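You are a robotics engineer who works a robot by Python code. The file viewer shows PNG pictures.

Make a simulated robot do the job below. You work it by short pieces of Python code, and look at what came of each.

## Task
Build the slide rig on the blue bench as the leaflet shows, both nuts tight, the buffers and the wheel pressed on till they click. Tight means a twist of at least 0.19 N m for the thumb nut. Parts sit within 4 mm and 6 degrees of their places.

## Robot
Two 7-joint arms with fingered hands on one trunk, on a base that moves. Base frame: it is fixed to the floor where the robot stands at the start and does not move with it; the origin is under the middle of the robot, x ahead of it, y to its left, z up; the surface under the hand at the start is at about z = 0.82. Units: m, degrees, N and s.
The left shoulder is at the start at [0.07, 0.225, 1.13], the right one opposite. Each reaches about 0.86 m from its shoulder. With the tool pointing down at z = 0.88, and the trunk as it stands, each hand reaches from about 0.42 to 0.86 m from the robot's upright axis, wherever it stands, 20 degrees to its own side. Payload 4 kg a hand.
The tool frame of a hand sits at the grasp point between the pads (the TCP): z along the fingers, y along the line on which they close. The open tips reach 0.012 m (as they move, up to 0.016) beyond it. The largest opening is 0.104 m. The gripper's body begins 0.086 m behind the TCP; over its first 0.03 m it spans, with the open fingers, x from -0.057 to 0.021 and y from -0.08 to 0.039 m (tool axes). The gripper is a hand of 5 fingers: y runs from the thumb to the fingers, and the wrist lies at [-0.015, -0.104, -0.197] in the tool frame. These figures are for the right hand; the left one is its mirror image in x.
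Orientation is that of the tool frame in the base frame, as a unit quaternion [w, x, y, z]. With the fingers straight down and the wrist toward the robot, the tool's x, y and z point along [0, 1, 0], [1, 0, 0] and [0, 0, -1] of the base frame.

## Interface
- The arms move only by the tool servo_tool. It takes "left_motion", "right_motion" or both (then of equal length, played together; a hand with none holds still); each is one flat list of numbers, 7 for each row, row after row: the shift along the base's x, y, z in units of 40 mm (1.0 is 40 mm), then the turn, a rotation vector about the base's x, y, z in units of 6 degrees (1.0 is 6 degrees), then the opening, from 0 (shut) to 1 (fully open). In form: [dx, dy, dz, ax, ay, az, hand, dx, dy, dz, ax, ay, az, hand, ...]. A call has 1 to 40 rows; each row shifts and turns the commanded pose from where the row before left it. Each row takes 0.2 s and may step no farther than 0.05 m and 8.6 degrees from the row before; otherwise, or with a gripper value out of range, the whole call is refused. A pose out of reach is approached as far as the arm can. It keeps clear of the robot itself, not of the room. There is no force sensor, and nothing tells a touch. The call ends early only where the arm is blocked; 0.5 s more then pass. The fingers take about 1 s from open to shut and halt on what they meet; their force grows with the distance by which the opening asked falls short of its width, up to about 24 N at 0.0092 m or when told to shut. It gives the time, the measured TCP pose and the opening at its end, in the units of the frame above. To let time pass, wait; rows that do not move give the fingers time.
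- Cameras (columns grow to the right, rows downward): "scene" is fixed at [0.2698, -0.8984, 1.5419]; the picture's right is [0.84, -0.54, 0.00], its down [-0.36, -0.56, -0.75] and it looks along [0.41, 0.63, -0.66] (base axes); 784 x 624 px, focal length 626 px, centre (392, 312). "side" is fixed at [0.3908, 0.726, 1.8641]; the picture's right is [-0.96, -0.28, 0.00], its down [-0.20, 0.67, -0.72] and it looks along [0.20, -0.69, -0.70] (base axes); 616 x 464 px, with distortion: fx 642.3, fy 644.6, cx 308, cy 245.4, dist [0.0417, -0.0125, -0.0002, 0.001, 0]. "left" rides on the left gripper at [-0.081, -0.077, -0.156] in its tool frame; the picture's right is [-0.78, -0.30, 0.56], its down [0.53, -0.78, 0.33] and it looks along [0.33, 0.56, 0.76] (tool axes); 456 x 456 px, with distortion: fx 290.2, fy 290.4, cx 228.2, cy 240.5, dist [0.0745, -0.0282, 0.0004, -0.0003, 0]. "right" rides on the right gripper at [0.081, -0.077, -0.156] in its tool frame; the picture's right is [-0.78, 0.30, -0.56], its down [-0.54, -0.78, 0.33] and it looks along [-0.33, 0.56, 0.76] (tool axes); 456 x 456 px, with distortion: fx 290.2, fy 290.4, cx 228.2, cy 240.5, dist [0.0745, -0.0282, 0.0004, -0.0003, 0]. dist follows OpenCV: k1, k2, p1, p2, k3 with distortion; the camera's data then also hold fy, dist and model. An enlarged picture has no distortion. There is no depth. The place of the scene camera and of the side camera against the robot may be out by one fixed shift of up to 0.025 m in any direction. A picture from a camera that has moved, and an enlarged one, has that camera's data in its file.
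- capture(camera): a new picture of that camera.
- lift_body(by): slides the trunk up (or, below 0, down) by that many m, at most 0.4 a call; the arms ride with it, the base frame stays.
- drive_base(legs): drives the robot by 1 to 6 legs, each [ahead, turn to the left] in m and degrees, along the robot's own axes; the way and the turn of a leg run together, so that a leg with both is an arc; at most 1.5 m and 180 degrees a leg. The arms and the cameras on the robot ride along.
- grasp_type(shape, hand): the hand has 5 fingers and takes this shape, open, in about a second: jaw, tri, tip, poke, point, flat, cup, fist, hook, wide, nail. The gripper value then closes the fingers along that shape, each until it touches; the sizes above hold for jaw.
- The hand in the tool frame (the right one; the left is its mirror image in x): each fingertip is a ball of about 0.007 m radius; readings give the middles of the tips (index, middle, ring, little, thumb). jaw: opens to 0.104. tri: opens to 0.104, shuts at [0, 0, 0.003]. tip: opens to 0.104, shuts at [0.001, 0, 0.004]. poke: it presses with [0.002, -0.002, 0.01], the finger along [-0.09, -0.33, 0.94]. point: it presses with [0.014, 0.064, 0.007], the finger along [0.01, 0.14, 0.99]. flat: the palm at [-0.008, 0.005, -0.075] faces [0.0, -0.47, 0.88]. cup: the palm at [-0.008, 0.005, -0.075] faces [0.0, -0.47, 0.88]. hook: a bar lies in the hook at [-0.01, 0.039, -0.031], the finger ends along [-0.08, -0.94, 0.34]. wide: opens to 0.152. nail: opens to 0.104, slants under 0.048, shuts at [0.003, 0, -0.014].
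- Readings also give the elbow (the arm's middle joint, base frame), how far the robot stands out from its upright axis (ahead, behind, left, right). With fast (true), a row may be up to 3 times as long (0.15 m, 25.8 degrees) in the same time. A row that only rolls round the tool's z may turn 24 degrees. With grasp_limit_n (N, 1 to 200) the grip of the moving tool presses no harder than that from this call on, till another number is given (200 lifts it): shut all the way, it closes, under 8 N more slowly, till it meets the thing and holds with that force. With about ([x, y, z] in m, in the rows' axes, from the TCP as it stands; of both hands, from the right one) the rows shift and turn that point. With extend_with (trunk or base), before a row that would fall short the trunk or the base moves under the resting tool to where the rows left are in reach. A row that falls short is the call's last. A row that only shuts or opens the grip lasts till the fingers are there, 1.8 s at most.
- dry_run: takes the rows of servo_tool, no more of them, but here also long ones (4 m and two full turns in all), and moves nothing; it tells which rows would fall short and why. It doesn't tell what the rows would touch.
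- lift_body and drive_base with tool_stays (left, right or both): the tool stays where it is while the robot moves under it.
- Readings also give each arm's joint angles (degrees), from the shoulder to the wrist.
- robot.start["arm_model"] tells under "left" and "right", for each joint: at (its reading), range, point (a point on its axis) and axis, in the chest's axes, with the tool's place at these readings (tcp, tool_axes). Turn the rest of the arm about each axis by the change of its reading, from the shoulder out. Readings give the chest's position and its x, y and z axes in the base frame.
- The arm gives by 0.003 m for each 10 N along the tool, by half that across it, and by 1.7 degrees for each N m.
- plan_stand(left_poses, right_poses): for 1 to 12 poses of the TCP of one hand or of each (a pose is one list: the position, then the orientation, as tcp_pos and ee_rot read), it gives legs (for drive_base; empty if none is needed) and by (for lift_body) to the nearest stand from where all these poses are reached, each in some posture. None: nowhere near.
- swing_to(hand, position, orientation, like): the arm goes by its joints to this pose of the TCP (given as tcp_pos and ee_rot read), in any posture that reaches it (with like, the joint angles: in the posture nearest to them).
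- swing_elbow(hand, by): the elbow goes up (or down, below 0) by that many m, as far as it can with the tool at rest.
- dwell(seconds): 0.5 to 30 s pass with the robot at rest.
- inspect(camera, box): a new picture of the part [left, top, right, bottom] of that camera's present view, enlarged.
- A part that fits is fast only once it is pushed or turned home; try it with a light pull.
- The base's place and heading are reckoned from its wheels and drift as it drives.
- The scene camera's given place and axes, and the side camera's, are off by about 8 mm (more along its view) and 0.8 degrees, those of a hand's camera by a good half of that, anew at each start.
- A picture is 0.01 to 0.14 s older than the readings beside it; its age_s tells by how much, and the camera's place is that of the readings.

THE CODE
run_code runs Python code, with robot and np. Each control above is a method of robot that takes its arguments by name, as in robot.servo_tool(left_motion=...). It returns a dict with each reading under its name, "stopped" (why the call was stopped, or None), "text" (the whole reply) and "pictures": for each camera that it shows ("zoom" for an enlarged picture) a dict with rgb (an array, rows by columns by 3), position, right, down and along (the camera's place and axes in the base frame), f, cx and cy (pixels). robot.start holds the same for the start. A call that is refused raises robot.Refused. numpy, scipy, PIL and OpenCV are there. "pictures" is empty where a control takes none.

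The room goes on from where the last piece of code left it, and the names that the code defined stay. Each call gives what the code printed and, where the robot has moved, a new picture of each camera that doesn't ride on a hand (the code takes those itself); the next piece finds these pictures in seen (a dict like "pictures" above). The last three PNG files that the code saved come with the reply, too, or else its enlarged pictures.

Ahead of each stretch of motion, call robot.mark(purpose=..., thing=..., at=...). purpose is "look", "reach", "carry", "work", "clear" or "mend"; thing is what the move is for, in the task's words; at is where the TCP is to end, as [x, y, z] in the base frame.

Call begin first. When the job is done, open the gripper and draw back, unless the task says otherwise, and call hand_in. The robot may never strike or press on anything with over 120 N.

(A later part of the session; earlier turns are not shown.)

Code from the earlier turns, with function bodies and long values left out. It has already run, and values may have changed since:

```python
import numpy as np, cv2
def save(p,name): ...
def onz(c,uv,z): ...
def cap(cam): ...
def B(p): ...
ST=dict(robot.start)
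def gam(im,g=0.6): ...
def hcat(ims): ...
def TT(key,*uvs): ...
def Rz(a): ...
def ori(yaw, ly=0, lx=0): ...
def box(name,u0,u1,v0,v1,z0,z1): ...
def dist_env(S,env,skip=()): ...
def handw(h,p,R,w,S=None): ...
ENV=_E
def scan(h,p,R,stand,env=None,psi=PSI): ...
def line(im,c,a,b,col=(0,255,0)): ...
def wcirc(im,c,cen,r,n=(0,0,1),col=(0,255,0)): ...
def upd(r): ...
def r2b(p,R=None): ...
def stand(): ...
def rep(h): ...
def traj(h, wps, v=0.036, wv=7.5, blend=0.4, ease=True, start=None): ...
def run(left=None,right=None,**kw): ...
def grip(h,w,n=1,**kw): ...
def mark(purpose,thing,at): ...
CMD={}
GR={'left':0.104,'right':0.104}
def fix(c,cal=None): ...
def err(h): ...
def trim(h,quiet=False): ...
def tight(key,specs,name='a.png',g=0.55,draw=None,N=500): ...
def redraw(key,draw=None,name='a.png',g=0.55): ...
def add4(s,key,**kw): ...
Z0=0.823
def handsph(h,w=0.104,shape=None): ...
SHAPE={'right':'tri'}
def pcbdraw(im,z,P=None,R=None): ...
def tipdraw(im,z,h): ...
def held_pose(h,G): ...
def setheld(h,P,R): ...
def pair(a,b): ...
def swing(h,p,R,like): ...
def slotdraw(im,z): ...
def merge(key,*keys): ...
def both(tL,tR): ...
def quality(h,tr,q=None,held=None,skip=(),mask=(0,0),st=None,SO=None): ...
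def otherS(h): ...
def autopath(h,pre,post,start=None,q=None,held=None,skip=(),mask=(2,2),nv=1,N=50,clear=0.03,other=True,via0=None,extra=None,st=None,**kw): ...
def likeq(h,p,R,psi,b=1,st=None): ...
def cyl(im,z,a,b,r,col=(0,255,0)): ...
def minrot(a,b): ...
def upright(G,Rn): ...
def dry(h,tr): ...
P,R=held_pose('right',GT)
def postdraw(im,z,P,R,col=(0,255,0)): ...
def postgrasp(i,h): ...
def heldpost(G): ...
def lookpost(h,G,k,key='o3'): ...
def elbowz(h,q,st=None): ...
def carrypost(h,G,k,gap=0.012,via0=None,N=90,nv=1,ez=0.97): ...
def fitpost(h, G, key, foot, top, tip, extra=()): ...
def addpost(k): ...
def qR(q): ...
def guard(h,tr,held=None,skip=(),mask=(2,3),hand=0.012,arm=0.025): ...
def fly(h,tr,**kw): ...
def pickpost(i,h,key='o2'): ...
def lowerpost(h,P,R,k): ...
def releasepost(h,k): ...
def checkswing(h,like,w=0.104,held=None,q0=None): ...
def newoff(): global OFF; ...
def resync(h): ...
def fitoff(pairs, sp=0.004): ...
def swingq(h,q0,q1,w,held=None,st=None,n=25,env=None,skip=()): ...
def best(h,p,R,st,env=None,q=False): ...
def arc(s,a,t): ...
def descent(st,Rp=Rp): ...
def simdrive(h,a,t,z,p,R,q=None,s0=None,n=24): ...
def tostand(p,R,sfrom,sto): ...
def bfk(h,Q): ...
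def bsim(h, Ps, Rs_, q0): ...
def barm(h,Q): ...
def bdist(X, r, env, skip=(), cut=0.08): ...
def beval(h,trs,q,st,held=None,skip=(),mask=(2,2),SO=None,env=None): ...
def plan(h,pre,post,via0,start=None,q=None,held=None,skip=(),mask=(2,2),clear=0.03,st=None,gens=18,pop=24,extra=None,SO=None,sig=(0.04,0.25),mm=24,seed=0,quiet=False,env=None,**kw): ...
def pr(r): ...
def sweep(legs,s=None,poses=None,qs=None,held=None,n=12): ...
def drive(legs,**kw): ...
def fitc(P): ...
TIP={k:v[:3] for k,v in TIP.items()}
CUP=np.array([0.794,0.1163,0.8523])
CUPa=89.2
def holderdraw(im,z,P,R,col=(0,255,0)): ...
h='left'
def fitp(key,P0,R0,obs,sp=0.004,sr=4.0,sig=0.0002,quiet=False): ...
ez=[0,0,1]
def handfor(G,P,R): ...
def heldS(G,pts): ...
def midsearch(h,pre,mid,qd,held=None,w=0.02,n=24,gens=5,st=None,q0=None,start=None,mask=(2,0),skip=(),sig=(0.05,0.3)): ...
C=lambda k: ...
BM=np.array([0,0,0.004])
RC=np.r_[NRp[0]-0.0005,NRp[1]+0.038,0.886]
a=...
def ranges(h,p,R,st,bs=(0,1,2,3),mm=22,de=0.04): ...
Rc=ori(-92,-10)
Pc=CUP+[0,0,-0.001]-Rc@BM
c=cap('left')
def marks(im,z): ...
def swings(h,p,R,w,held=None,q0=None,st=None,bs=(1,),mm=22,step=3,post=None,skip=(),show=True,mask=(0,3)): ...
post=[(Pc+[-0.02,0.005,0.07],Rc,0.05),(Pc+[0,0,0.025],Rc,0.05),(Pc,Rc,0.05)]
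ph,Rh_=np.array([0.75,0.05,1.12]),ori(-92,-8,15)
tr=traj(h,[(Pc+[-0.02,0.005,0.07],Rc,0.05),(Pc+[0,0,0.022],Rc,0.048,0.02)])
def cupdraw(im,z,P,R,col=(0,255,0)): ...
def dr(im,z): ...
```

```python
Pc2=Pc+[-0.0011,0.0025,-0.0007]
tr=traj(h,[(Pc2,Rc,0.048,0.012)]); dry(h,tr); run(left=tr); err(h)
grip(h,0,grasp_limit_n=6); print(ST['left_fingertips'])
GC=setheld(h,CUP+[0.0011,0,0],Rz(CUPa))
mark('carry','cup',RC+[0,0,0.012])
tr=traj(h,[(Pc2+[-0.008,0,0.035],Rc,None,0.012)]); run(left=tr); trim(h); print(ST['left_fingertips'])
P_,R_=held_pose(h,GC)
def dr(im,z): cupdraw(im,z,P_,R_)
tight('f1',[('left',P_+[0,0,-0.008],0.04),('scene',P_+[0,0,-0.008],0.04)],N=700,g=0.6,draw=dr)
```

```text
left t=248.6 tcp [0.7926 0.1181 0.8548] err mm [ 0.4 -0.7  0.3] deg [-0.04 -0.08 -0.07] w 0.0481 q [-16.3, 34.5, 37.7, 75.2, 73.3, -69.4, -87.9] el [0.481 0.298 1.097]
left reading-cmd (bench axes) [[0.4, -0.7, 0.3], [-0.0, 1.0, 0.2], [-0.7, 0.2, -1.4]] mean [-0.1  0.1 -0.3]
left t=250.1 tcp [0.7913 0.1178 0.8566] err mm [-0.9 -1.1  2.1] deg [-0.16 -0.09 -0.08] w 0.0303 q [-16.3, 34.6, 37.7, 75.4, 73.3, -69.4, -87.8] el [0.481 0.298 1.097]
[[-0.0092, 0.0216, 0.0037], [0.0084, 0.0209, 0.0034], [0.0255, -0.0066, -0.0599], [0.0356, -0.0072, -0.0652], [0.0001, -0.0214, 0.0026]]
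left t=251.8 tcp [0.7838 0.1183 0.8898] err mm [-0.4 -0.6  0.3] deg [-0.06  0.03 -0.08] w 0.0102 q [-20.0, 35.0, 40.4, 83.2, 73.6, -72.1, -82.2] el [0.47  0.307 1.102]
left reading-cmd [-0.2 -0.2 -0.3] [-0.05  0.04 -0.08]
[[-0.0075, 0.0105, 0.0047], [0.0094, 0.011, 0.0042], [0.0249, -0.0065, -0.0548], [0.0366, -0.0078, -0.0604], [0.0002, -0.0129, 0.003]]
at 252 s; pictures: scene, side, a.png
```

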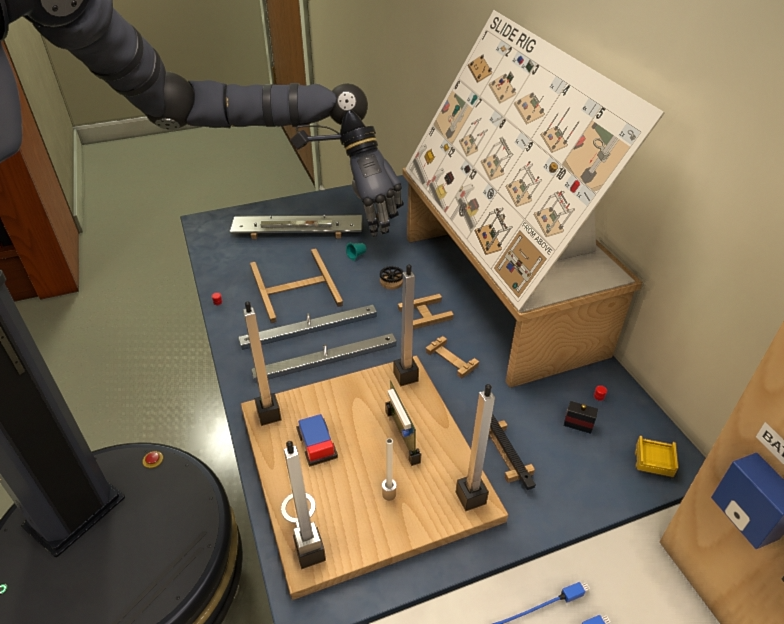

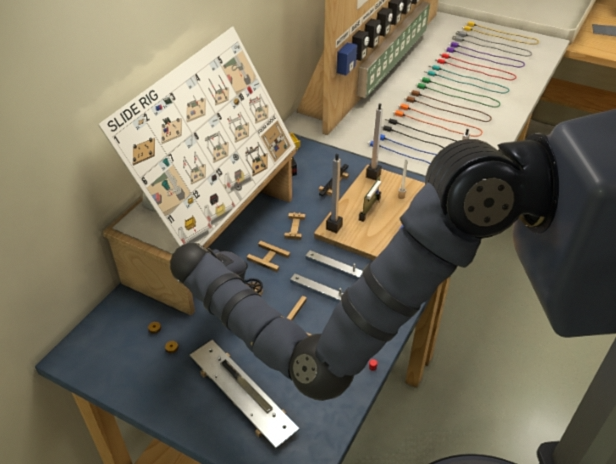

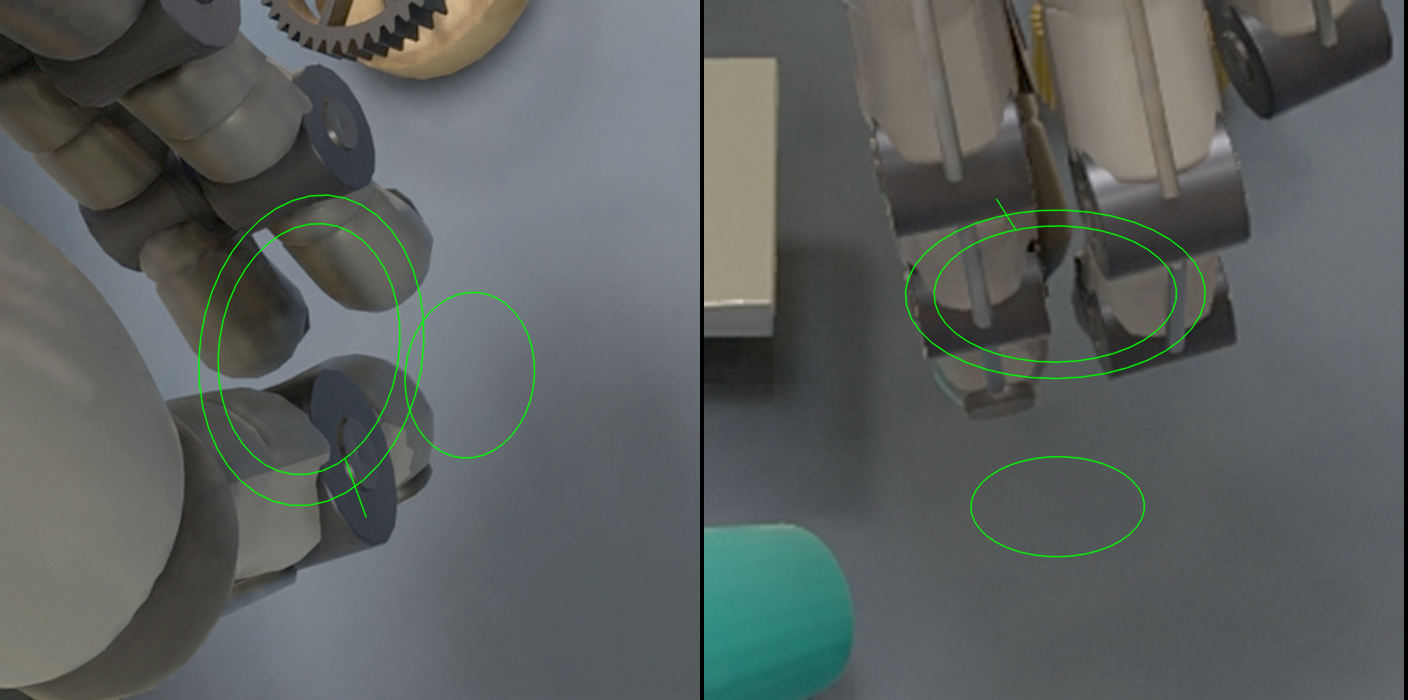

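```python
a=cap('scene'); P=B(onz(fix(a),(356,251),0.838)); print(P)
tight('f1',[('left',P,0.05),('scene',P,0.04),('side',P,0.04)],N=600,g=0.6)
c=cap('left'); save(cv2.resize(gam(c['rgb'],0.6),None,fx=1.5,fy=1.5),'b.png')
```

```text
Traceback (most recent call last):
  File "code158", line 1, in <module>
    a=cap('scene'); P=B(onz(fix(a),(356,251),0.838)); print(P)
                            ~~~^^^
  File "code29", line 4, in fix
    d=_fix(c,cal)
  File "code10", line 38, in fix
    x=cal[c['cam']]; R=camR(c)
          ~^^^^^^^
KeyError: 'cam'
at 252 s; pictures: none, as the robot has not moved
```

```python
a['cam']='scene'; P=B(onz(fix(a),(356,251),0.838)); print(P)
tight('f1',[('scene',P,0.04),('side',P,0.04)],N=700,g=0.6)
c=cap('left'); c2=cap('right'); save(hcat([cv2.resize(gam(x['rgb'],0.6),None,fx=1.5,fy=1.5) for x in (c,c2)]),'b.png')
```

```text
[0.7458 0.1304 0.838 ]
at 252 s; pictures: a.png, b.png
```

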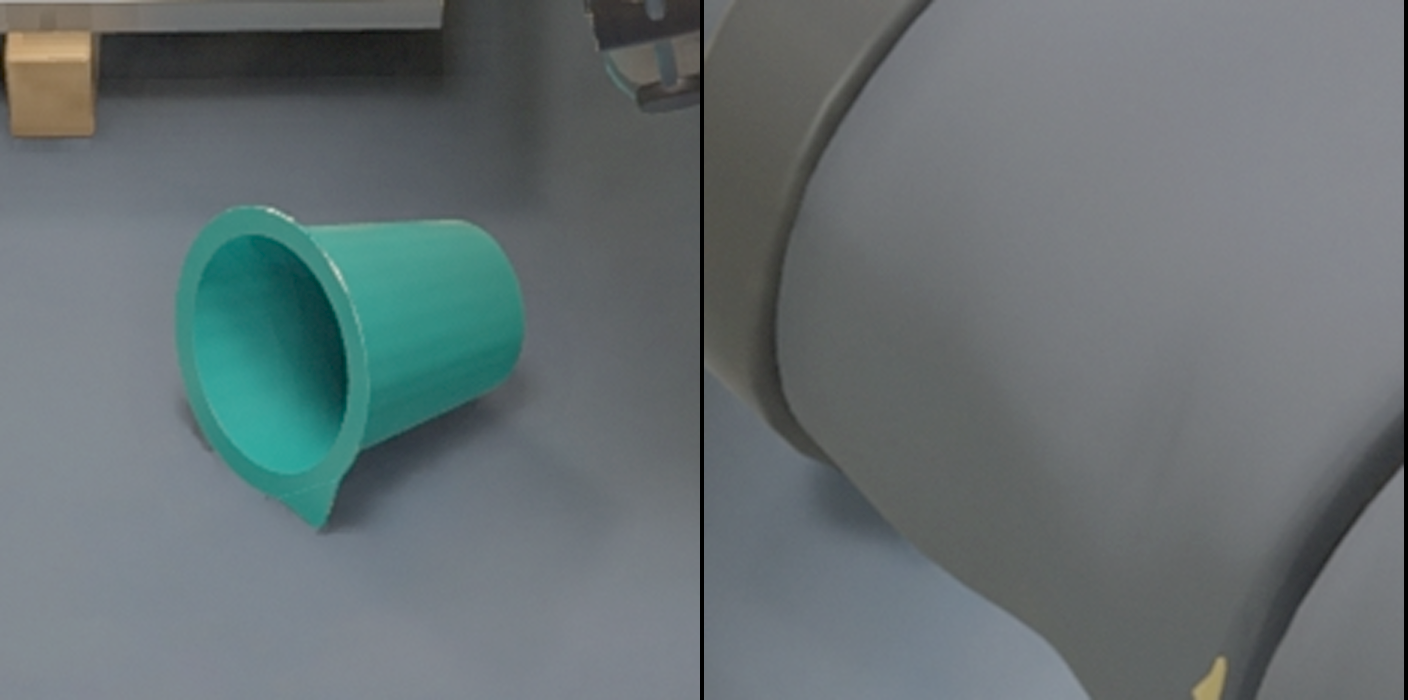

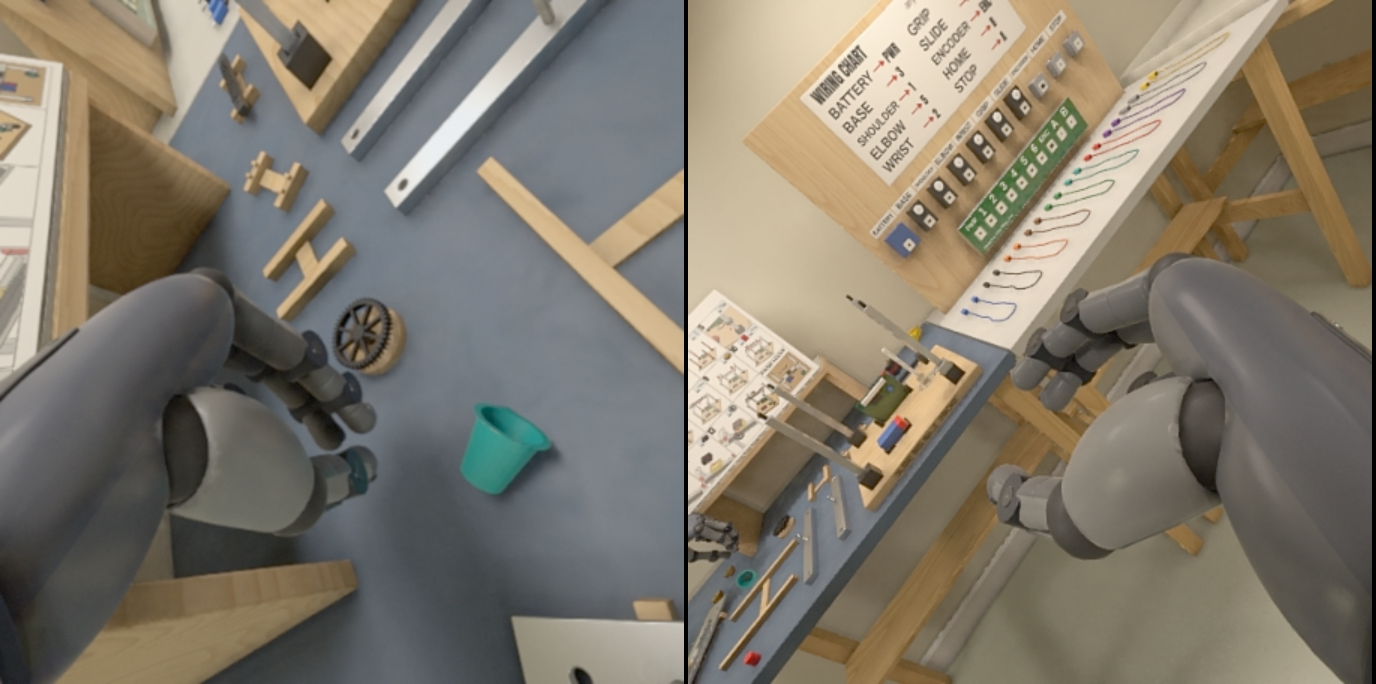

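```python
tight('f1',[('scene',P,0.03),('left',P,0.03),('right',P,0.03)],N=620,g=0.6)
```

```text
at 252 s; pictures: a.png
```

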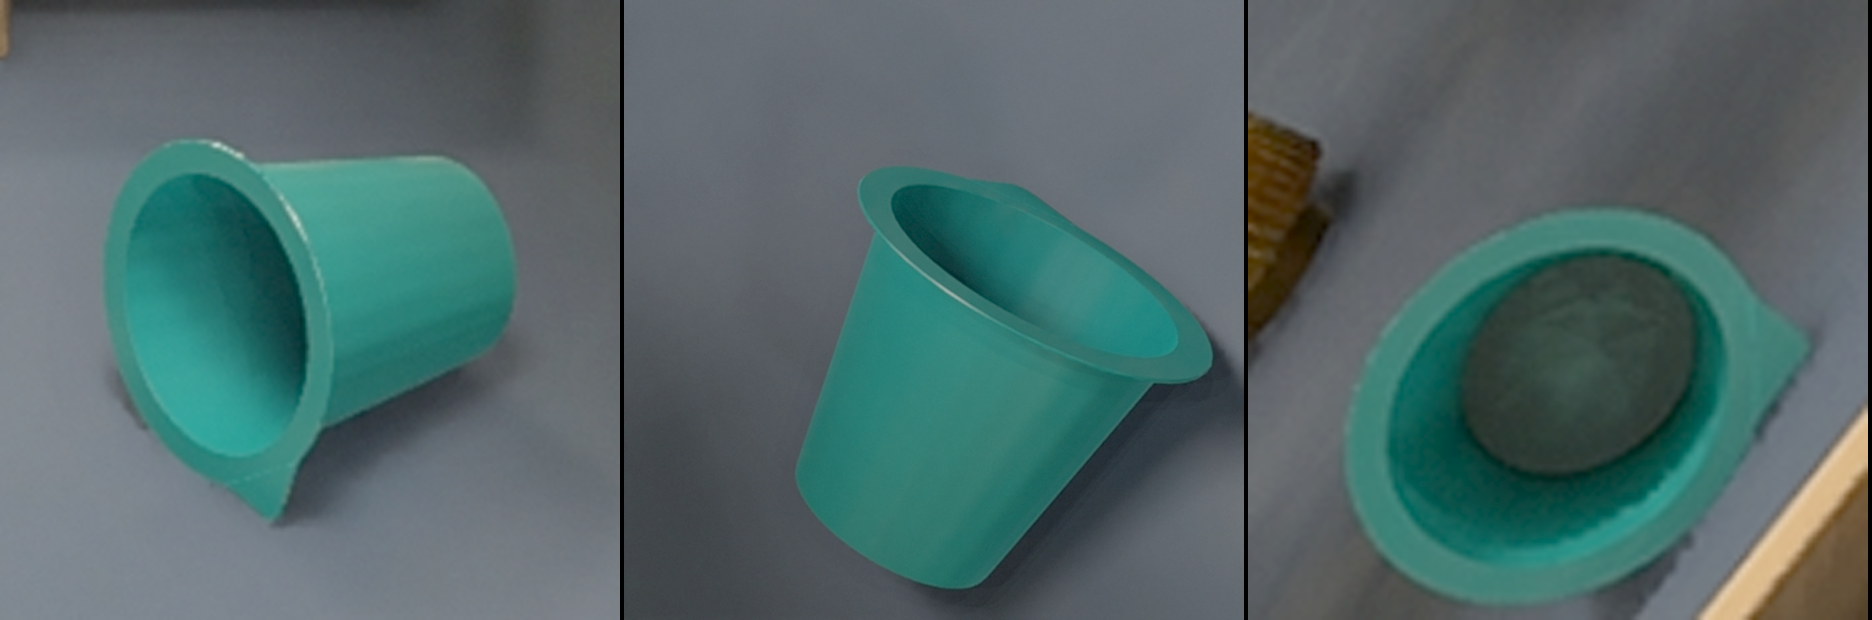

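```python
pc_=TT('f1',(217,314),(1036,272)); sp_=TT('f1',(274,519),(1012,184)); print(pc_,sp_)
zc=np.array([np.cos(np.radians(205))*0.97,np.sin(np.radians(205))*0.97,0.24]); xc=sp_[:3]-pc_[:3]; xc-=zc*(xc@zc); xc/=np.linalg.norm(xc); R0=np.array([xc,np.cross(zc,xc),zc]).T
obs=[('c',[0,0,0],ez,0.017,(105,280),(193,141),(150,425),(859,192),(900,167),(1213,352),(1170,382)),('c',[0,0,0],ez,0.01375,(125,285),(192,174),(308,360),(240,456),(892,205),(1178,333),(925,185),(1140,356)),('p',[0.0215,0,0],(274,519),(1012,184)),('c',[0,0,-0.0293],ez,0.01,(515,278),(480,185),(797,475),(955,588),(870,553))]
PC,RCu=fitp('f1',pc_[:3],R0,obs,sp=0.005,sr=30,sig=0.0003)
print(RCu.round(3),'axis az',np.degrees(np.arctan2(RCu[1,2],RCu[0,2])),'el',np.degrees(np.arcsin(RCu[2,2])))
redraw('f1',lambda im,z:cupdraw(im,z,PC,RCu),g=0.6)
```

```text
[0.7362 0.1326 0.8383 0.775 ] [0.7371 0.1185 0.8234 0.4328]
fit [0.7359 0.1322 0.8387] d mm [-0.3 -0.5  0.5] deg [ 1.  -0.8 -4.8] sd [0.1 0.1 0.2] [0.8 0.6 0.4] 
  res [-0.8  0.2 -0.6 -0.6  0.1  0.7 -0.3 -0.7  0.2  0.8  0.  -0.6  0.7  0.1 -0.5  0.4  0.6 -0.8 -0.1 -0.2 -0.3  0.9  0.5 -0.9  0.  -0.8]
[[ 0.061  0.4   -0.914]
 [-0.654 -0.676 -0.339]
 [-0.754  0.618  0.221]] axis az -159.64169109113612 el 12.74420409914841
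at 252 s; pictures: a.png
```

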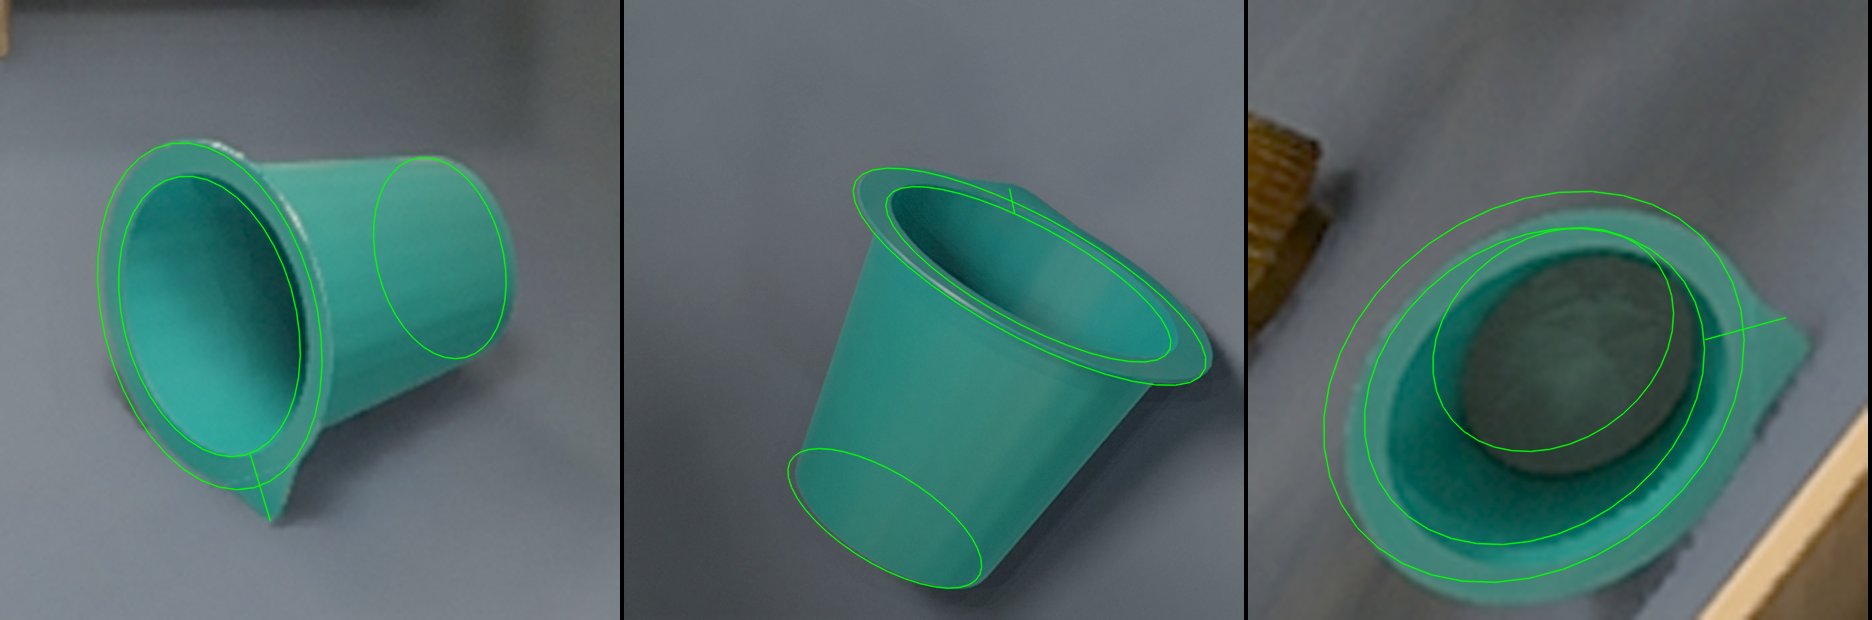

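```python
ENV.pop('cup',None); box('hframe',0.515,0.70,0.015,0.205,Z0,0.8385) if False else None
PC=PC+[0.0005,0,0]; a=RCu[:,2]; az=np.degrees(np.arctan2(a[1],a[0]))
Rg=ori(az+90,-38); Pg=PC-0.0145*a+[0,0,0.0014]-Rg@BM
print(Pg,[ (Pg+Rg@np.array(t)).round(4) for t in ([-0.0085,0.018,0.0037],[0.0085,0.018,0.0037],[0,-0.0193,0.003])])
G=(RCu.T@(Pg-PC),RCu.T@Rg)
q0=np.radians(ST[h+'_joint angles']); st=stand(); p,R=r2b(*CMD[h])
t1=traj(h,[(Pg+[0.005,0,0.05],ori(az+90,-30),0.044),(Pg+[0,0,0.022],Rg,0.044,0.02),(Pg,Rg,0.044,0.012)]); r=beval(h,[t1],q0,st,mask=(0,0),skip=('bench',))[0]; pr(r); q1=r['Q'][-1]
for sp,pos in [(-121,[0.725,0.10]),(-135,[0.72,0.10]),(-150,[0.715,0.10])]:
    Pu=np.r_[pos,0.8523+0.0005]; pu,Ru=handfor(G,Pu,Rz(sp))
    t2=traj(h,[(Pg+[0,0,0.02],Rg),(pu+[0,0,0.02],Ru),(pu,Ru,None,0.008)],start=(Pg,Rg,0.025)); r=beval(h,[t2],q1,st,mask=(0,0),skip=('bench',))[0]; print(sp); pr(r); q2=r['Q'][-1]
    S=handw(h,pu,Ru,0.044); print(dist_env(S,ENV,('bench',)),(S[:,2]-S[:,3]).min())
    R2=ori(sp+150,8); P2=Pu+[0,0,-0.010]-R2@BM
    t3=traj(h,[(pu-0.04*Ru[:,2],Ru,0.046),(P2+[0,0,0.04],R2,0.046),(P2,R2,0.046)],start=(pu,Ru,0.046)); r=beval(h,[t3],q2,st,mask=(0,0),skip=('bench',))[0]; pr(r); q3=r['Q'][-1]
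Rp=ori(-30,8); Pp=RC+[0,0,0.008]-Rp@BM
print(ranges(h,Pp,Rp,st)); print(dist_env(handw(h,Pp,Rp,0.042),ENV,('ringR',)))
```

```text
[0.7473 0.1362 0.8401] [array([0.7495, 0.1178, 0.8319]), array([0.762 , 0.1225, 0.8424]), array([0.7424, 0.155 , 0.8377])]
{'m': 30, 'mend': 30, 'hand': 25, 'arm': 80, 'body': 77, 'other': 1000, 'travel': 168, 'jump': 8, 'n': 10, 'e': 0} [-28.   7.  40. 101.  40. -34. -75.]
-121
{'m': 22, 'mend': 23, 'hand': 15, 'arm': 68, 'body': 78, 'other': 1000, 'travel': 259, 'jump': 9, 'n': 16, 'e': 0} [  0.  38.  36.  43.  80. -92. -63.]
(np.float64(0.008696695777861304), 'wheel', np.int64(15)) 0.8259409909008737
{'m': 15, 'mend': 15, 'hand': 10, 'arm': 68, 'body': 12, 'other': 1000, 'travel': 426, 'jump': 10, 'n': 19, 'e': 0} [ -8.  -8.  44. 107. -20. -63.  46.]
-135
{'m': 16, 'mend': 17, 'hand': 8, 'arm': 31, 'body': 78, 'other': 1000, 'travel': 300, 'jump': 11, 'n': 16, 'e': 0} [ 10.  42.  25.  31.  77. -98. -75.]
(np.float64(-0.0033603913895211904), 'shelf', np.int64(63)) 0.8259409909008737
{'m': 17, 'mend': 19, 'hand': -5, 'arm': 31, 'body': 32, 'other': 1000, 'travel': 448, 'jump': 11, 'n': 19, 'e': 0} [-14.  -4.  43. 108.  -6. -60.  34.]
-150
{'m': 11, 'mend': 13, 'hand': -27, 'arm': -8, 'body': 78, 'other': 1000, 'travel': 367, 'jump': 13, 'n': 17, 'e': 0} [  26.   44.   10.   13.   71. -102.  -91.]
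(np.float64(-0.027040497965067155), 'shelf', np.int64(62)) 0.8259409909008737
{'m': 12, 'mend': 24, 'hand': -28, 'arm': -7, 'body': 54, 'other': 1000, 'travel': 493, 'jump': 14, 'n': 19, 'e': 0} [-19.   1.  42. 108.   9. -56.  20.]
b0 psi 110..110 best 110 m23 [77, 11, -121, 77, -141, 61, -56] | b1 psi 95..110 best 95 m37 [69, 15, -107, 77, 31, -67, 116]
(np.float64(0.009875166413763223), 'PNR', np.int64(8))
at 252 s; pictures: none, as the robot has not moved
```

```python
a_s=cap('scene'); a_s['cam']='scene'
tight('m',[('scene',[0.68,0.12,0.83],0.2)],N=1000,g=0.7,draw=lambda im,z:[ (line(im,z,[u,-0.05,Z0],[u,0.35,Z0],(0,160,0)) ) for u in np.arange(0.5,0.86,0.05)]+[line(im,z,[0.5,v,Z0],[0.85,v,Z0],(0,160,160)) for v in np.arange(-0.05,0.36,0.05)])
for pos in ([0.73,0.13],[0.61,0.16]):
  for y in (29,15,0,-20): print(pos,y,ranges(h,pos+[0.846],ori(y,8),st))
```

```text
[0.73, 0.13] 29 b1 psi 14..125 best 40 m37 [-26, 16, 26, 107, -8, -68, 75]
[0.73, 0.13] 15 b1 psi 20..135 best 45 m36 [-29, 17, 29, 107, 1, -59, 60]
[0.73, 0.13] 0 b1 psi 20..145 best 45 m36 [-30, 15, 35, 105, 14, -52, 36]
[0.73, 0.13] -20 b1 psi -75..75 best 45 m37 [-29, 16, 40, 101, 37, -50, 1]
[0.61, 0.16] 29 b1 psi 45..45 best 45 m22 [-42, 2, 24, 121, -16, -63, 78]
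[0.61, 0.16] 15 
[0.61, 0.16] 0 
[0.61, 0.16] -20 b0 psi 175..175 best 175 m23 [33, 88, -121, 116, 140, 53, -20]
at 252 s; pictures: a.png
```

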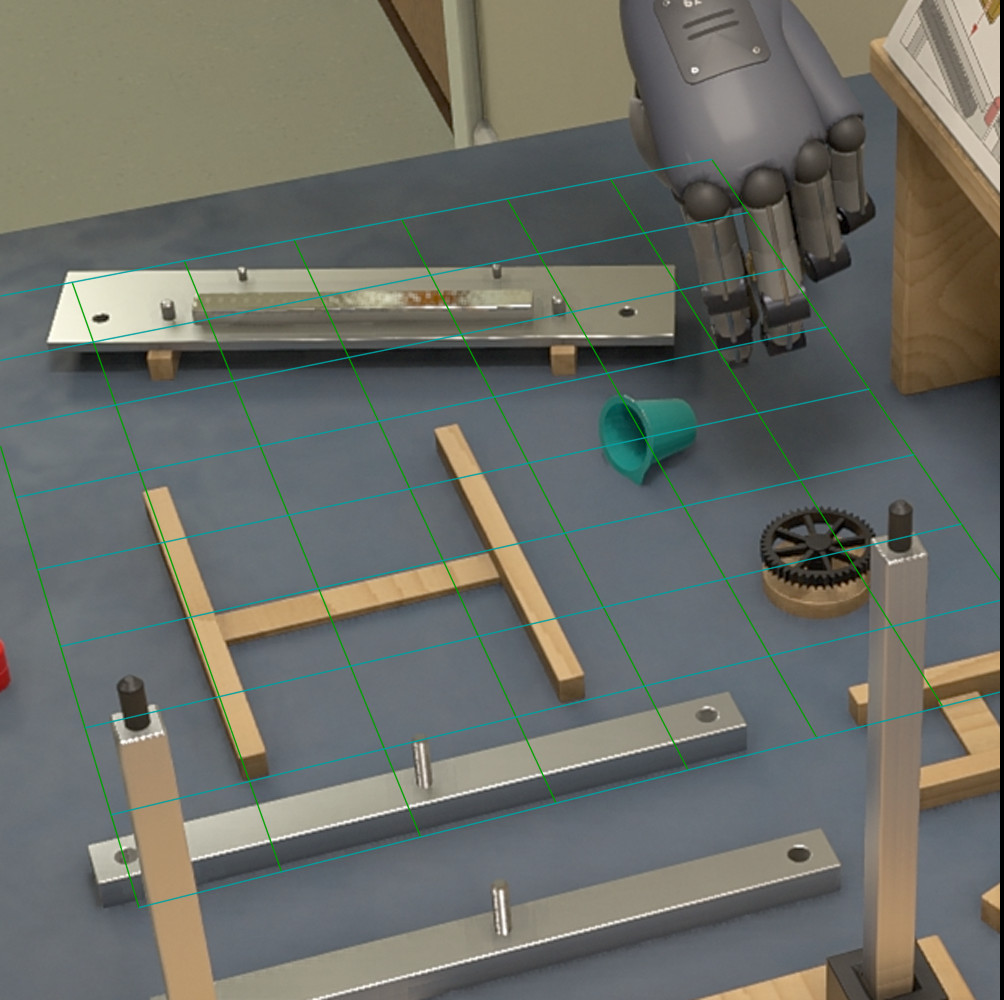

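```python
box('hstick',0.668,0.683,-0.005,0.172,Z0,0.836)
Rg=ori(az+90,-45); Pg=PC-0.0145*a+[0,0,0.0014]-Rg@BM
print(Pg,[ (Pg+Rg@np.array(t)).round(4) for t in ([-0.0085,0.018,0.0037],[0.0085,0.018,0.0037],[0,-0.0193,0.003])])
G=(RCu.T@(Pg-PC),RCu.T@Rg)
t1=traj(h,[(Pg+[0.005,0,0.05],ori(az+90,-33),0.044),(Pg+[0,0,0.022],Rg,0.044,0.02)]); r=beval(h,[t1+traj(h,[(Pg,Rg)],start=t1[-1])],q0,st,mask=(0,0),skip=('bench',))[0]; pr(r); q1=r['Q'][-1]
S=handw(h,Pg,Rg,0.044); print(dist_env(S,ENV,('bench',)),(S[:,2]-S[:,3]).min())
Pu=np.r_[0.735,0.135,0.8528]; sp=-124; pu,Ru=handfor(G,Pu,Rz(sp))
t2=traj(h,[(Pg+[0,0,0.02],Rg),(pu+[0,0,0.02],Ru),(pu,Ru,None,0.008),(pu-0.05*Ru[:,2],Ru)],start=(Pg,Rg,0.04)); r=beval(h,[t2],q1,st,mask=(0,0),skip=('bench',))[0]; pr(r); q2=r['Q'][-1]
R2=ori(sp+150,8); P2=Pu+[0,0,-0.010]-R2@BM
o=swings(h,P2+[0,0,0.06],R2,0.046,q0=q2,post=[(P2,R2)],skip=('bench',))
mark('mend','cup',Pg)
fly(h,t1,mask=(0,0),hand=0.005); print(ST['left_fingertips'])
def dr(im,z): cupdraw(im,z,PC,RCu); tipdraw(im,z,'left')
tight('f1',[('left',Pg+[0,0,0.01],0.045),('scene',Pg+[0,0,0.015],0.045),('right',Pg+[0,0,0.015],0.045)],N=620,g=0.6,draw=dr)
```

```text
[0.747  0.1361 0.8398] [array([0.7501, 0.118 , 0.8311]), array([0.7614, 0.1222, 0.8432]), array([0.7423, 0.1549, 0.8376])]
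{'m': 27, 'mend': 27, 'hand': 24, 'arm': 80, 'body': 65, 'other': 1000, 'travel': 188, 'jump': 8, 'n': 13, 'e': 0} [-28.   4.  39. 101.  37. -26. -78.]
(np.float64(0.031176611189993514), 'hstick', np.int64(41)) 0.824775924228435
{'m': 21, 'mend': 21, 'hand': 1, 'arm': 80, 'body': 67, 'other': 1000, 'travel': 280, 'jump': 9, 'n': 18, 'e': 0} [ -3.  44.  37.  47.  82. -94. -65.]
14 1 [-14, 1, 44, 116, -8, -74, 44] m 24 {'hand': -26, 'arm': 74, 'body': 57, 'hb': 274, 'dev': 81, 'sink': 62, 'L': 173} ('post m 22 hand 49 arm 80', [-14, 0, 43, 106, -10, -63, 47])
29 1 [-22, 11, 37, 116, -4, -75, 58] m 27 {'hand': -26, 'arm': 79, 'body': 90, 'hb': 274, 'dev': 77, 'sink': 59, 'L': 163} ('post m 31 hand 49 arm 80', [-22, 9, 34, 106, -8, -65, 60])
45 1 [-29, 21, 30, 116, 0, -76, 71] m 27 {'hand': -18, 'arm': 85, 'body': 126, 'hb': 274, 'dev': 72, 'sink': 51, 'L': 154} ('post m 37 hand 49 arm 80', [-28, 19, 26, 106, -5, -66, 74])
59 1 [-36, 32, 24, 116, 4, -75, 85] m 27 {'hand': -7, 'arm': 92, 'body': 161, 'hb': 274, 'dev': 68, 'sink': 39, 'L': 149} ('post m 32 hand 49 arm 80', [-33, 29, 19, 106, -2, -67, 87])
75 1 [-41, 44, 19, 116, 8, -74, 98] m 24 {'hand': -12, 'arm': 100, 'body': 193, 'hb': 274, 'dev': 69, 'sink': 24, 'L': 156} ('post m 28 hand 49 arm 80', [-36, 40, 12, 106, 2, -67, 100])
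left t=254.2 tcp [0.7464 0.1355 0.8615] err mm [-0.6 -0.6 -0.3] deg [-0.23 -0.08  0.28] w 0.0422 q [-32.4, 7.9, 36.1, 104.8, 30.6, -26.4, -66.0] el [0.305 0.302 1.072]
left reading-cmd [-0.9 -0.5 -0.2] [-0.23 -0.07  0.28]
[[-0.0087, 0.0291, 0.004], [0.009, 0.0292, 0.0037], [0.0249, -0.0065, -0.0548], [0.0356, -0.0079, -0.0622], [-0.0007, -0.0294, 0.0026]]
at 254 s; pictures: scene, side, a.png
```

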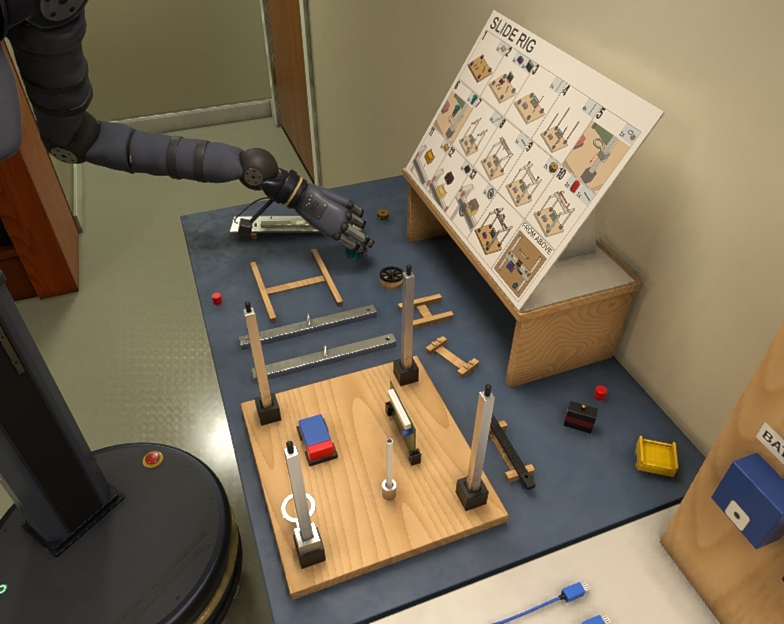

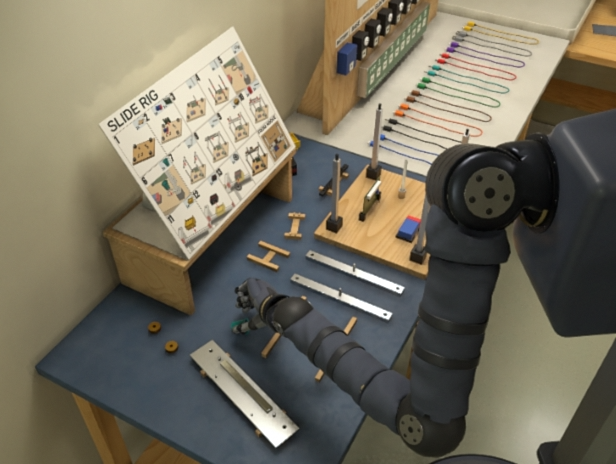

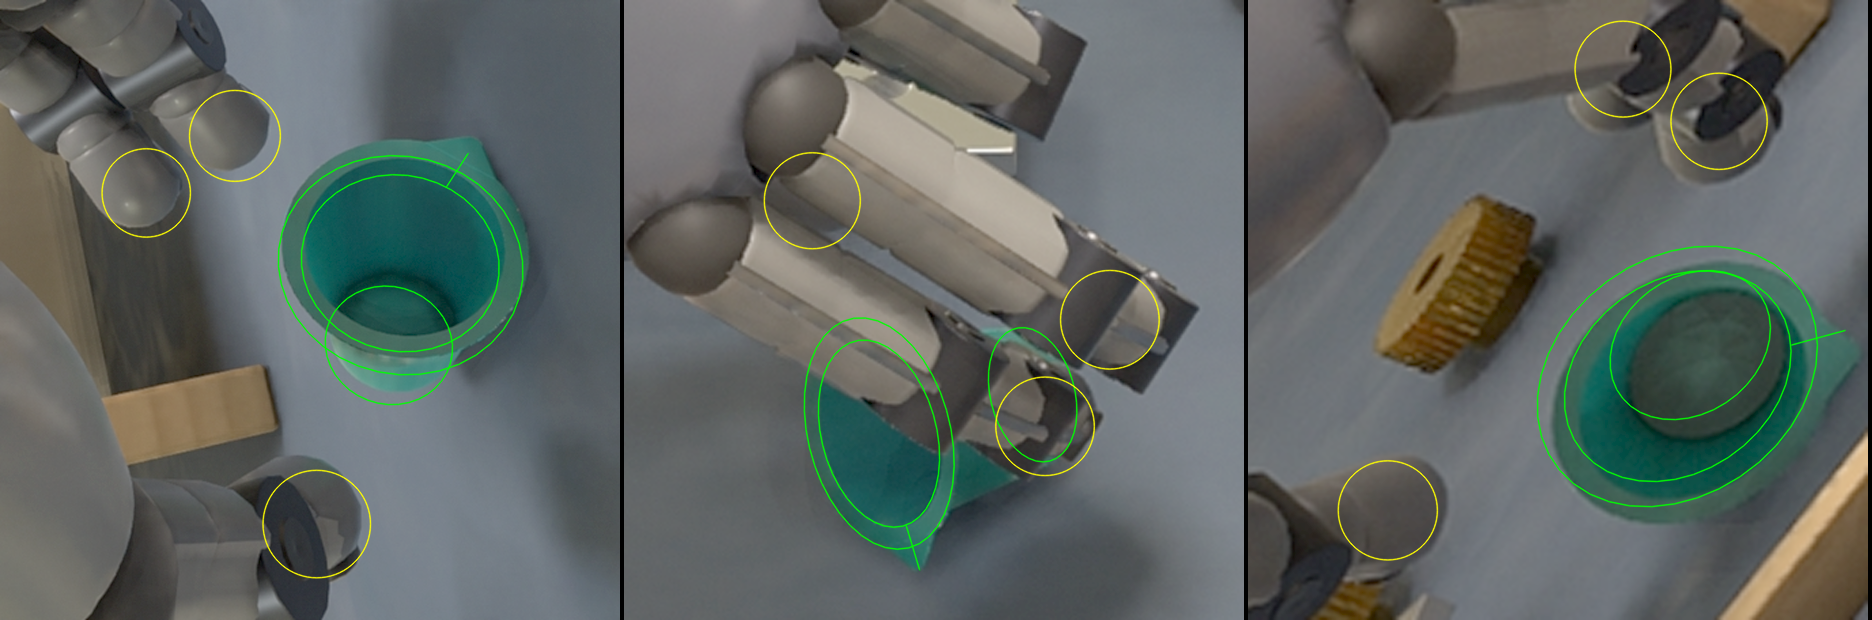

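```python
tr=traj(h,[(Pg,Rg,0.044,0.012)]); dry(h,tr); run(left=tr); err(h)
grip(h,0,grasp_limit_n=7); print(ST['left_fingertips']); err(h)
def dr(im,z): cupdraw(im,z,PC,RCu); tipdraw(im,z,'left')
tight('f1',[('left',Pg,0.035),('scene',Pg,0.035),('right',Pg,0.035)],N=620,g=0.6); redraw('f1',dr,name='b.png',g=0.6)
```

```text
left t=255.5 tcp [0.747  0.1354 0.8404] err mm [-0.  -0.7  0.6] deg [-0.36 -0.01  0.24] w 0.0422 q [-31.7, 8.8, 34.3, 100.3, 31.3, -22.6, -66.9] el [0.312 0.298 1.073]
left reading-cmd (bench axes) [[-0.0, -0.7, 0.6], [-0.6, -0.5, -0.2], [-0.0, -0.1, -0.8]] mean [-0.2 -0.4 -0.1]
left t=257.0 tcp [0.7468 0.1354 0.8405] err mm [-0.2 -0.7  0.7] deg [-0.36 -0.01  0.24] w 0.0177 q [-31.7, 8.7, 34.3, 100.4, 31.3, -22.6, -66.9] el [0.312 0.298 1.073]
[[-0.0088, 0.0183, 0.0043], [0.0091, 0.0111, 0.0041], [0.0249, -0.0065, -0.0548], [0.0356, -0.0079, -0.0622], [-0.0003, -0.0211, 0.0033]]
left reading-cmd (bench axes) [[-0.2, -0.7, 0.7], [-0.8, -0.4, 0.0], [-0.5, -0.6, -0.6]] mean [-0.5 -0.6  0.1]
at 257 s; pictures: scene, side, a.png, b.png
```

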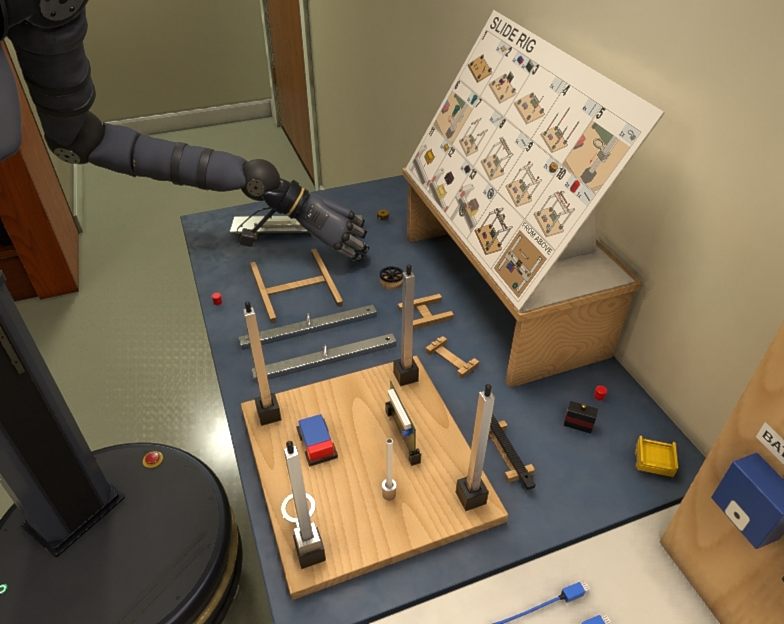

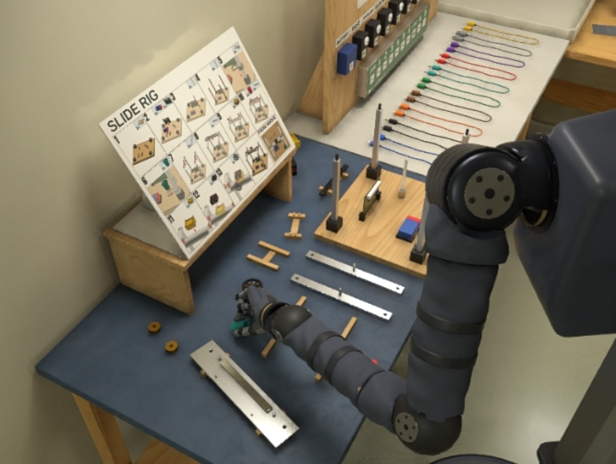

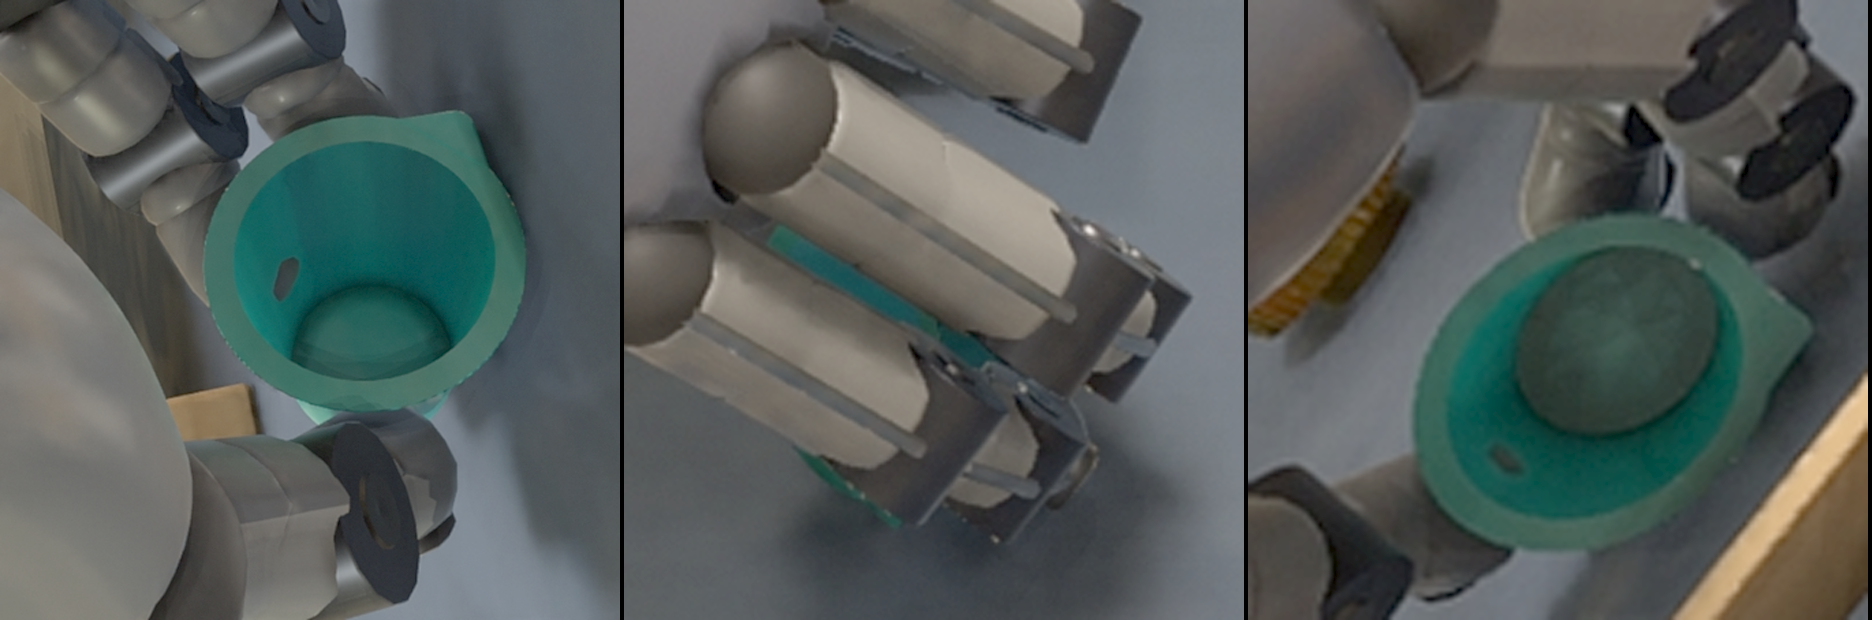

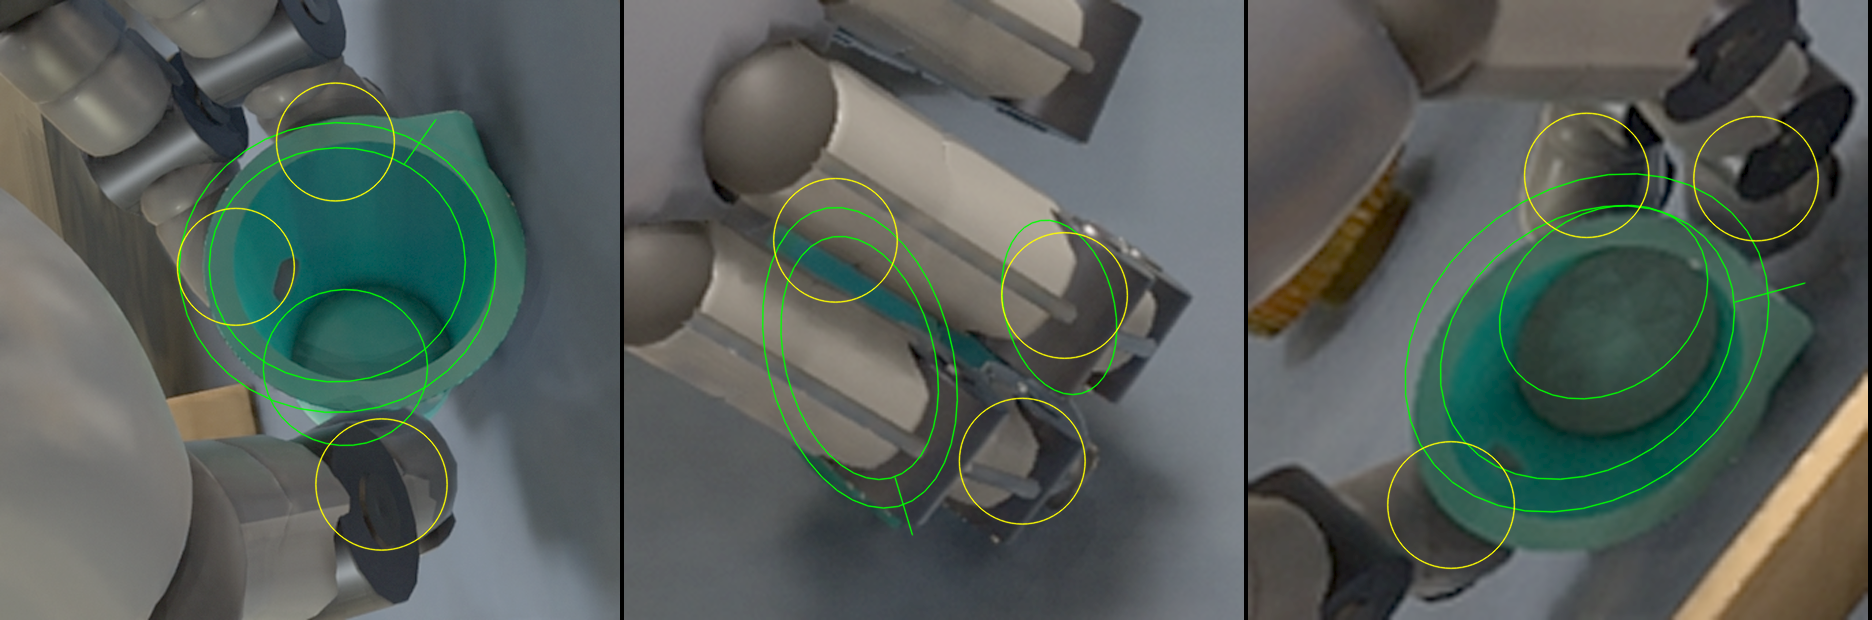

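```python
tr=[(Pg+[0,0,dz],Rg,0) for dz in (0.001,0.003,0.006,0.010)]; run(left=tr,grasp_limit_n=3); print(ST['left_fingertips']); err(h)
GC=G; P_,R_=held_pose(h,GC)
def dr(im,z): cupdraw(im,z,P_,R_)
tight('f1',[('left',P_,0.035),('right',P_,0.035),('side',P_,0.035)],N=620,g=0.6,draw=dr)
```

```text
left t=258.3 tcp [0.7471 0.1362 0.8514] err mm [0.1 0.1 1.6] deg [-0.36 -0.01  0.24] w 0.0168 q [-32.2, 8.6, 35.0, 102.3, 30.9, -24.2, -66.2] el [0.308 0.301 1.073]
[[-0.0078, 0.0173, 0.0039], [0.0091, 0.0111, 0.0041], [0.0247, -0.006, -0.0603], [0.0359, -0.0072, -0.066], [0.0007, -0.0191, 0.0033]]
left reading-cmd (bench axes) [[0.1, 0.1, 1.6], [-0.2, 0.2, 0.1], [-0.6, 0.5, -1.2]] mean [-0.2  0.3  0.2]
at 258 s; pictures: scene, side, a.png
```

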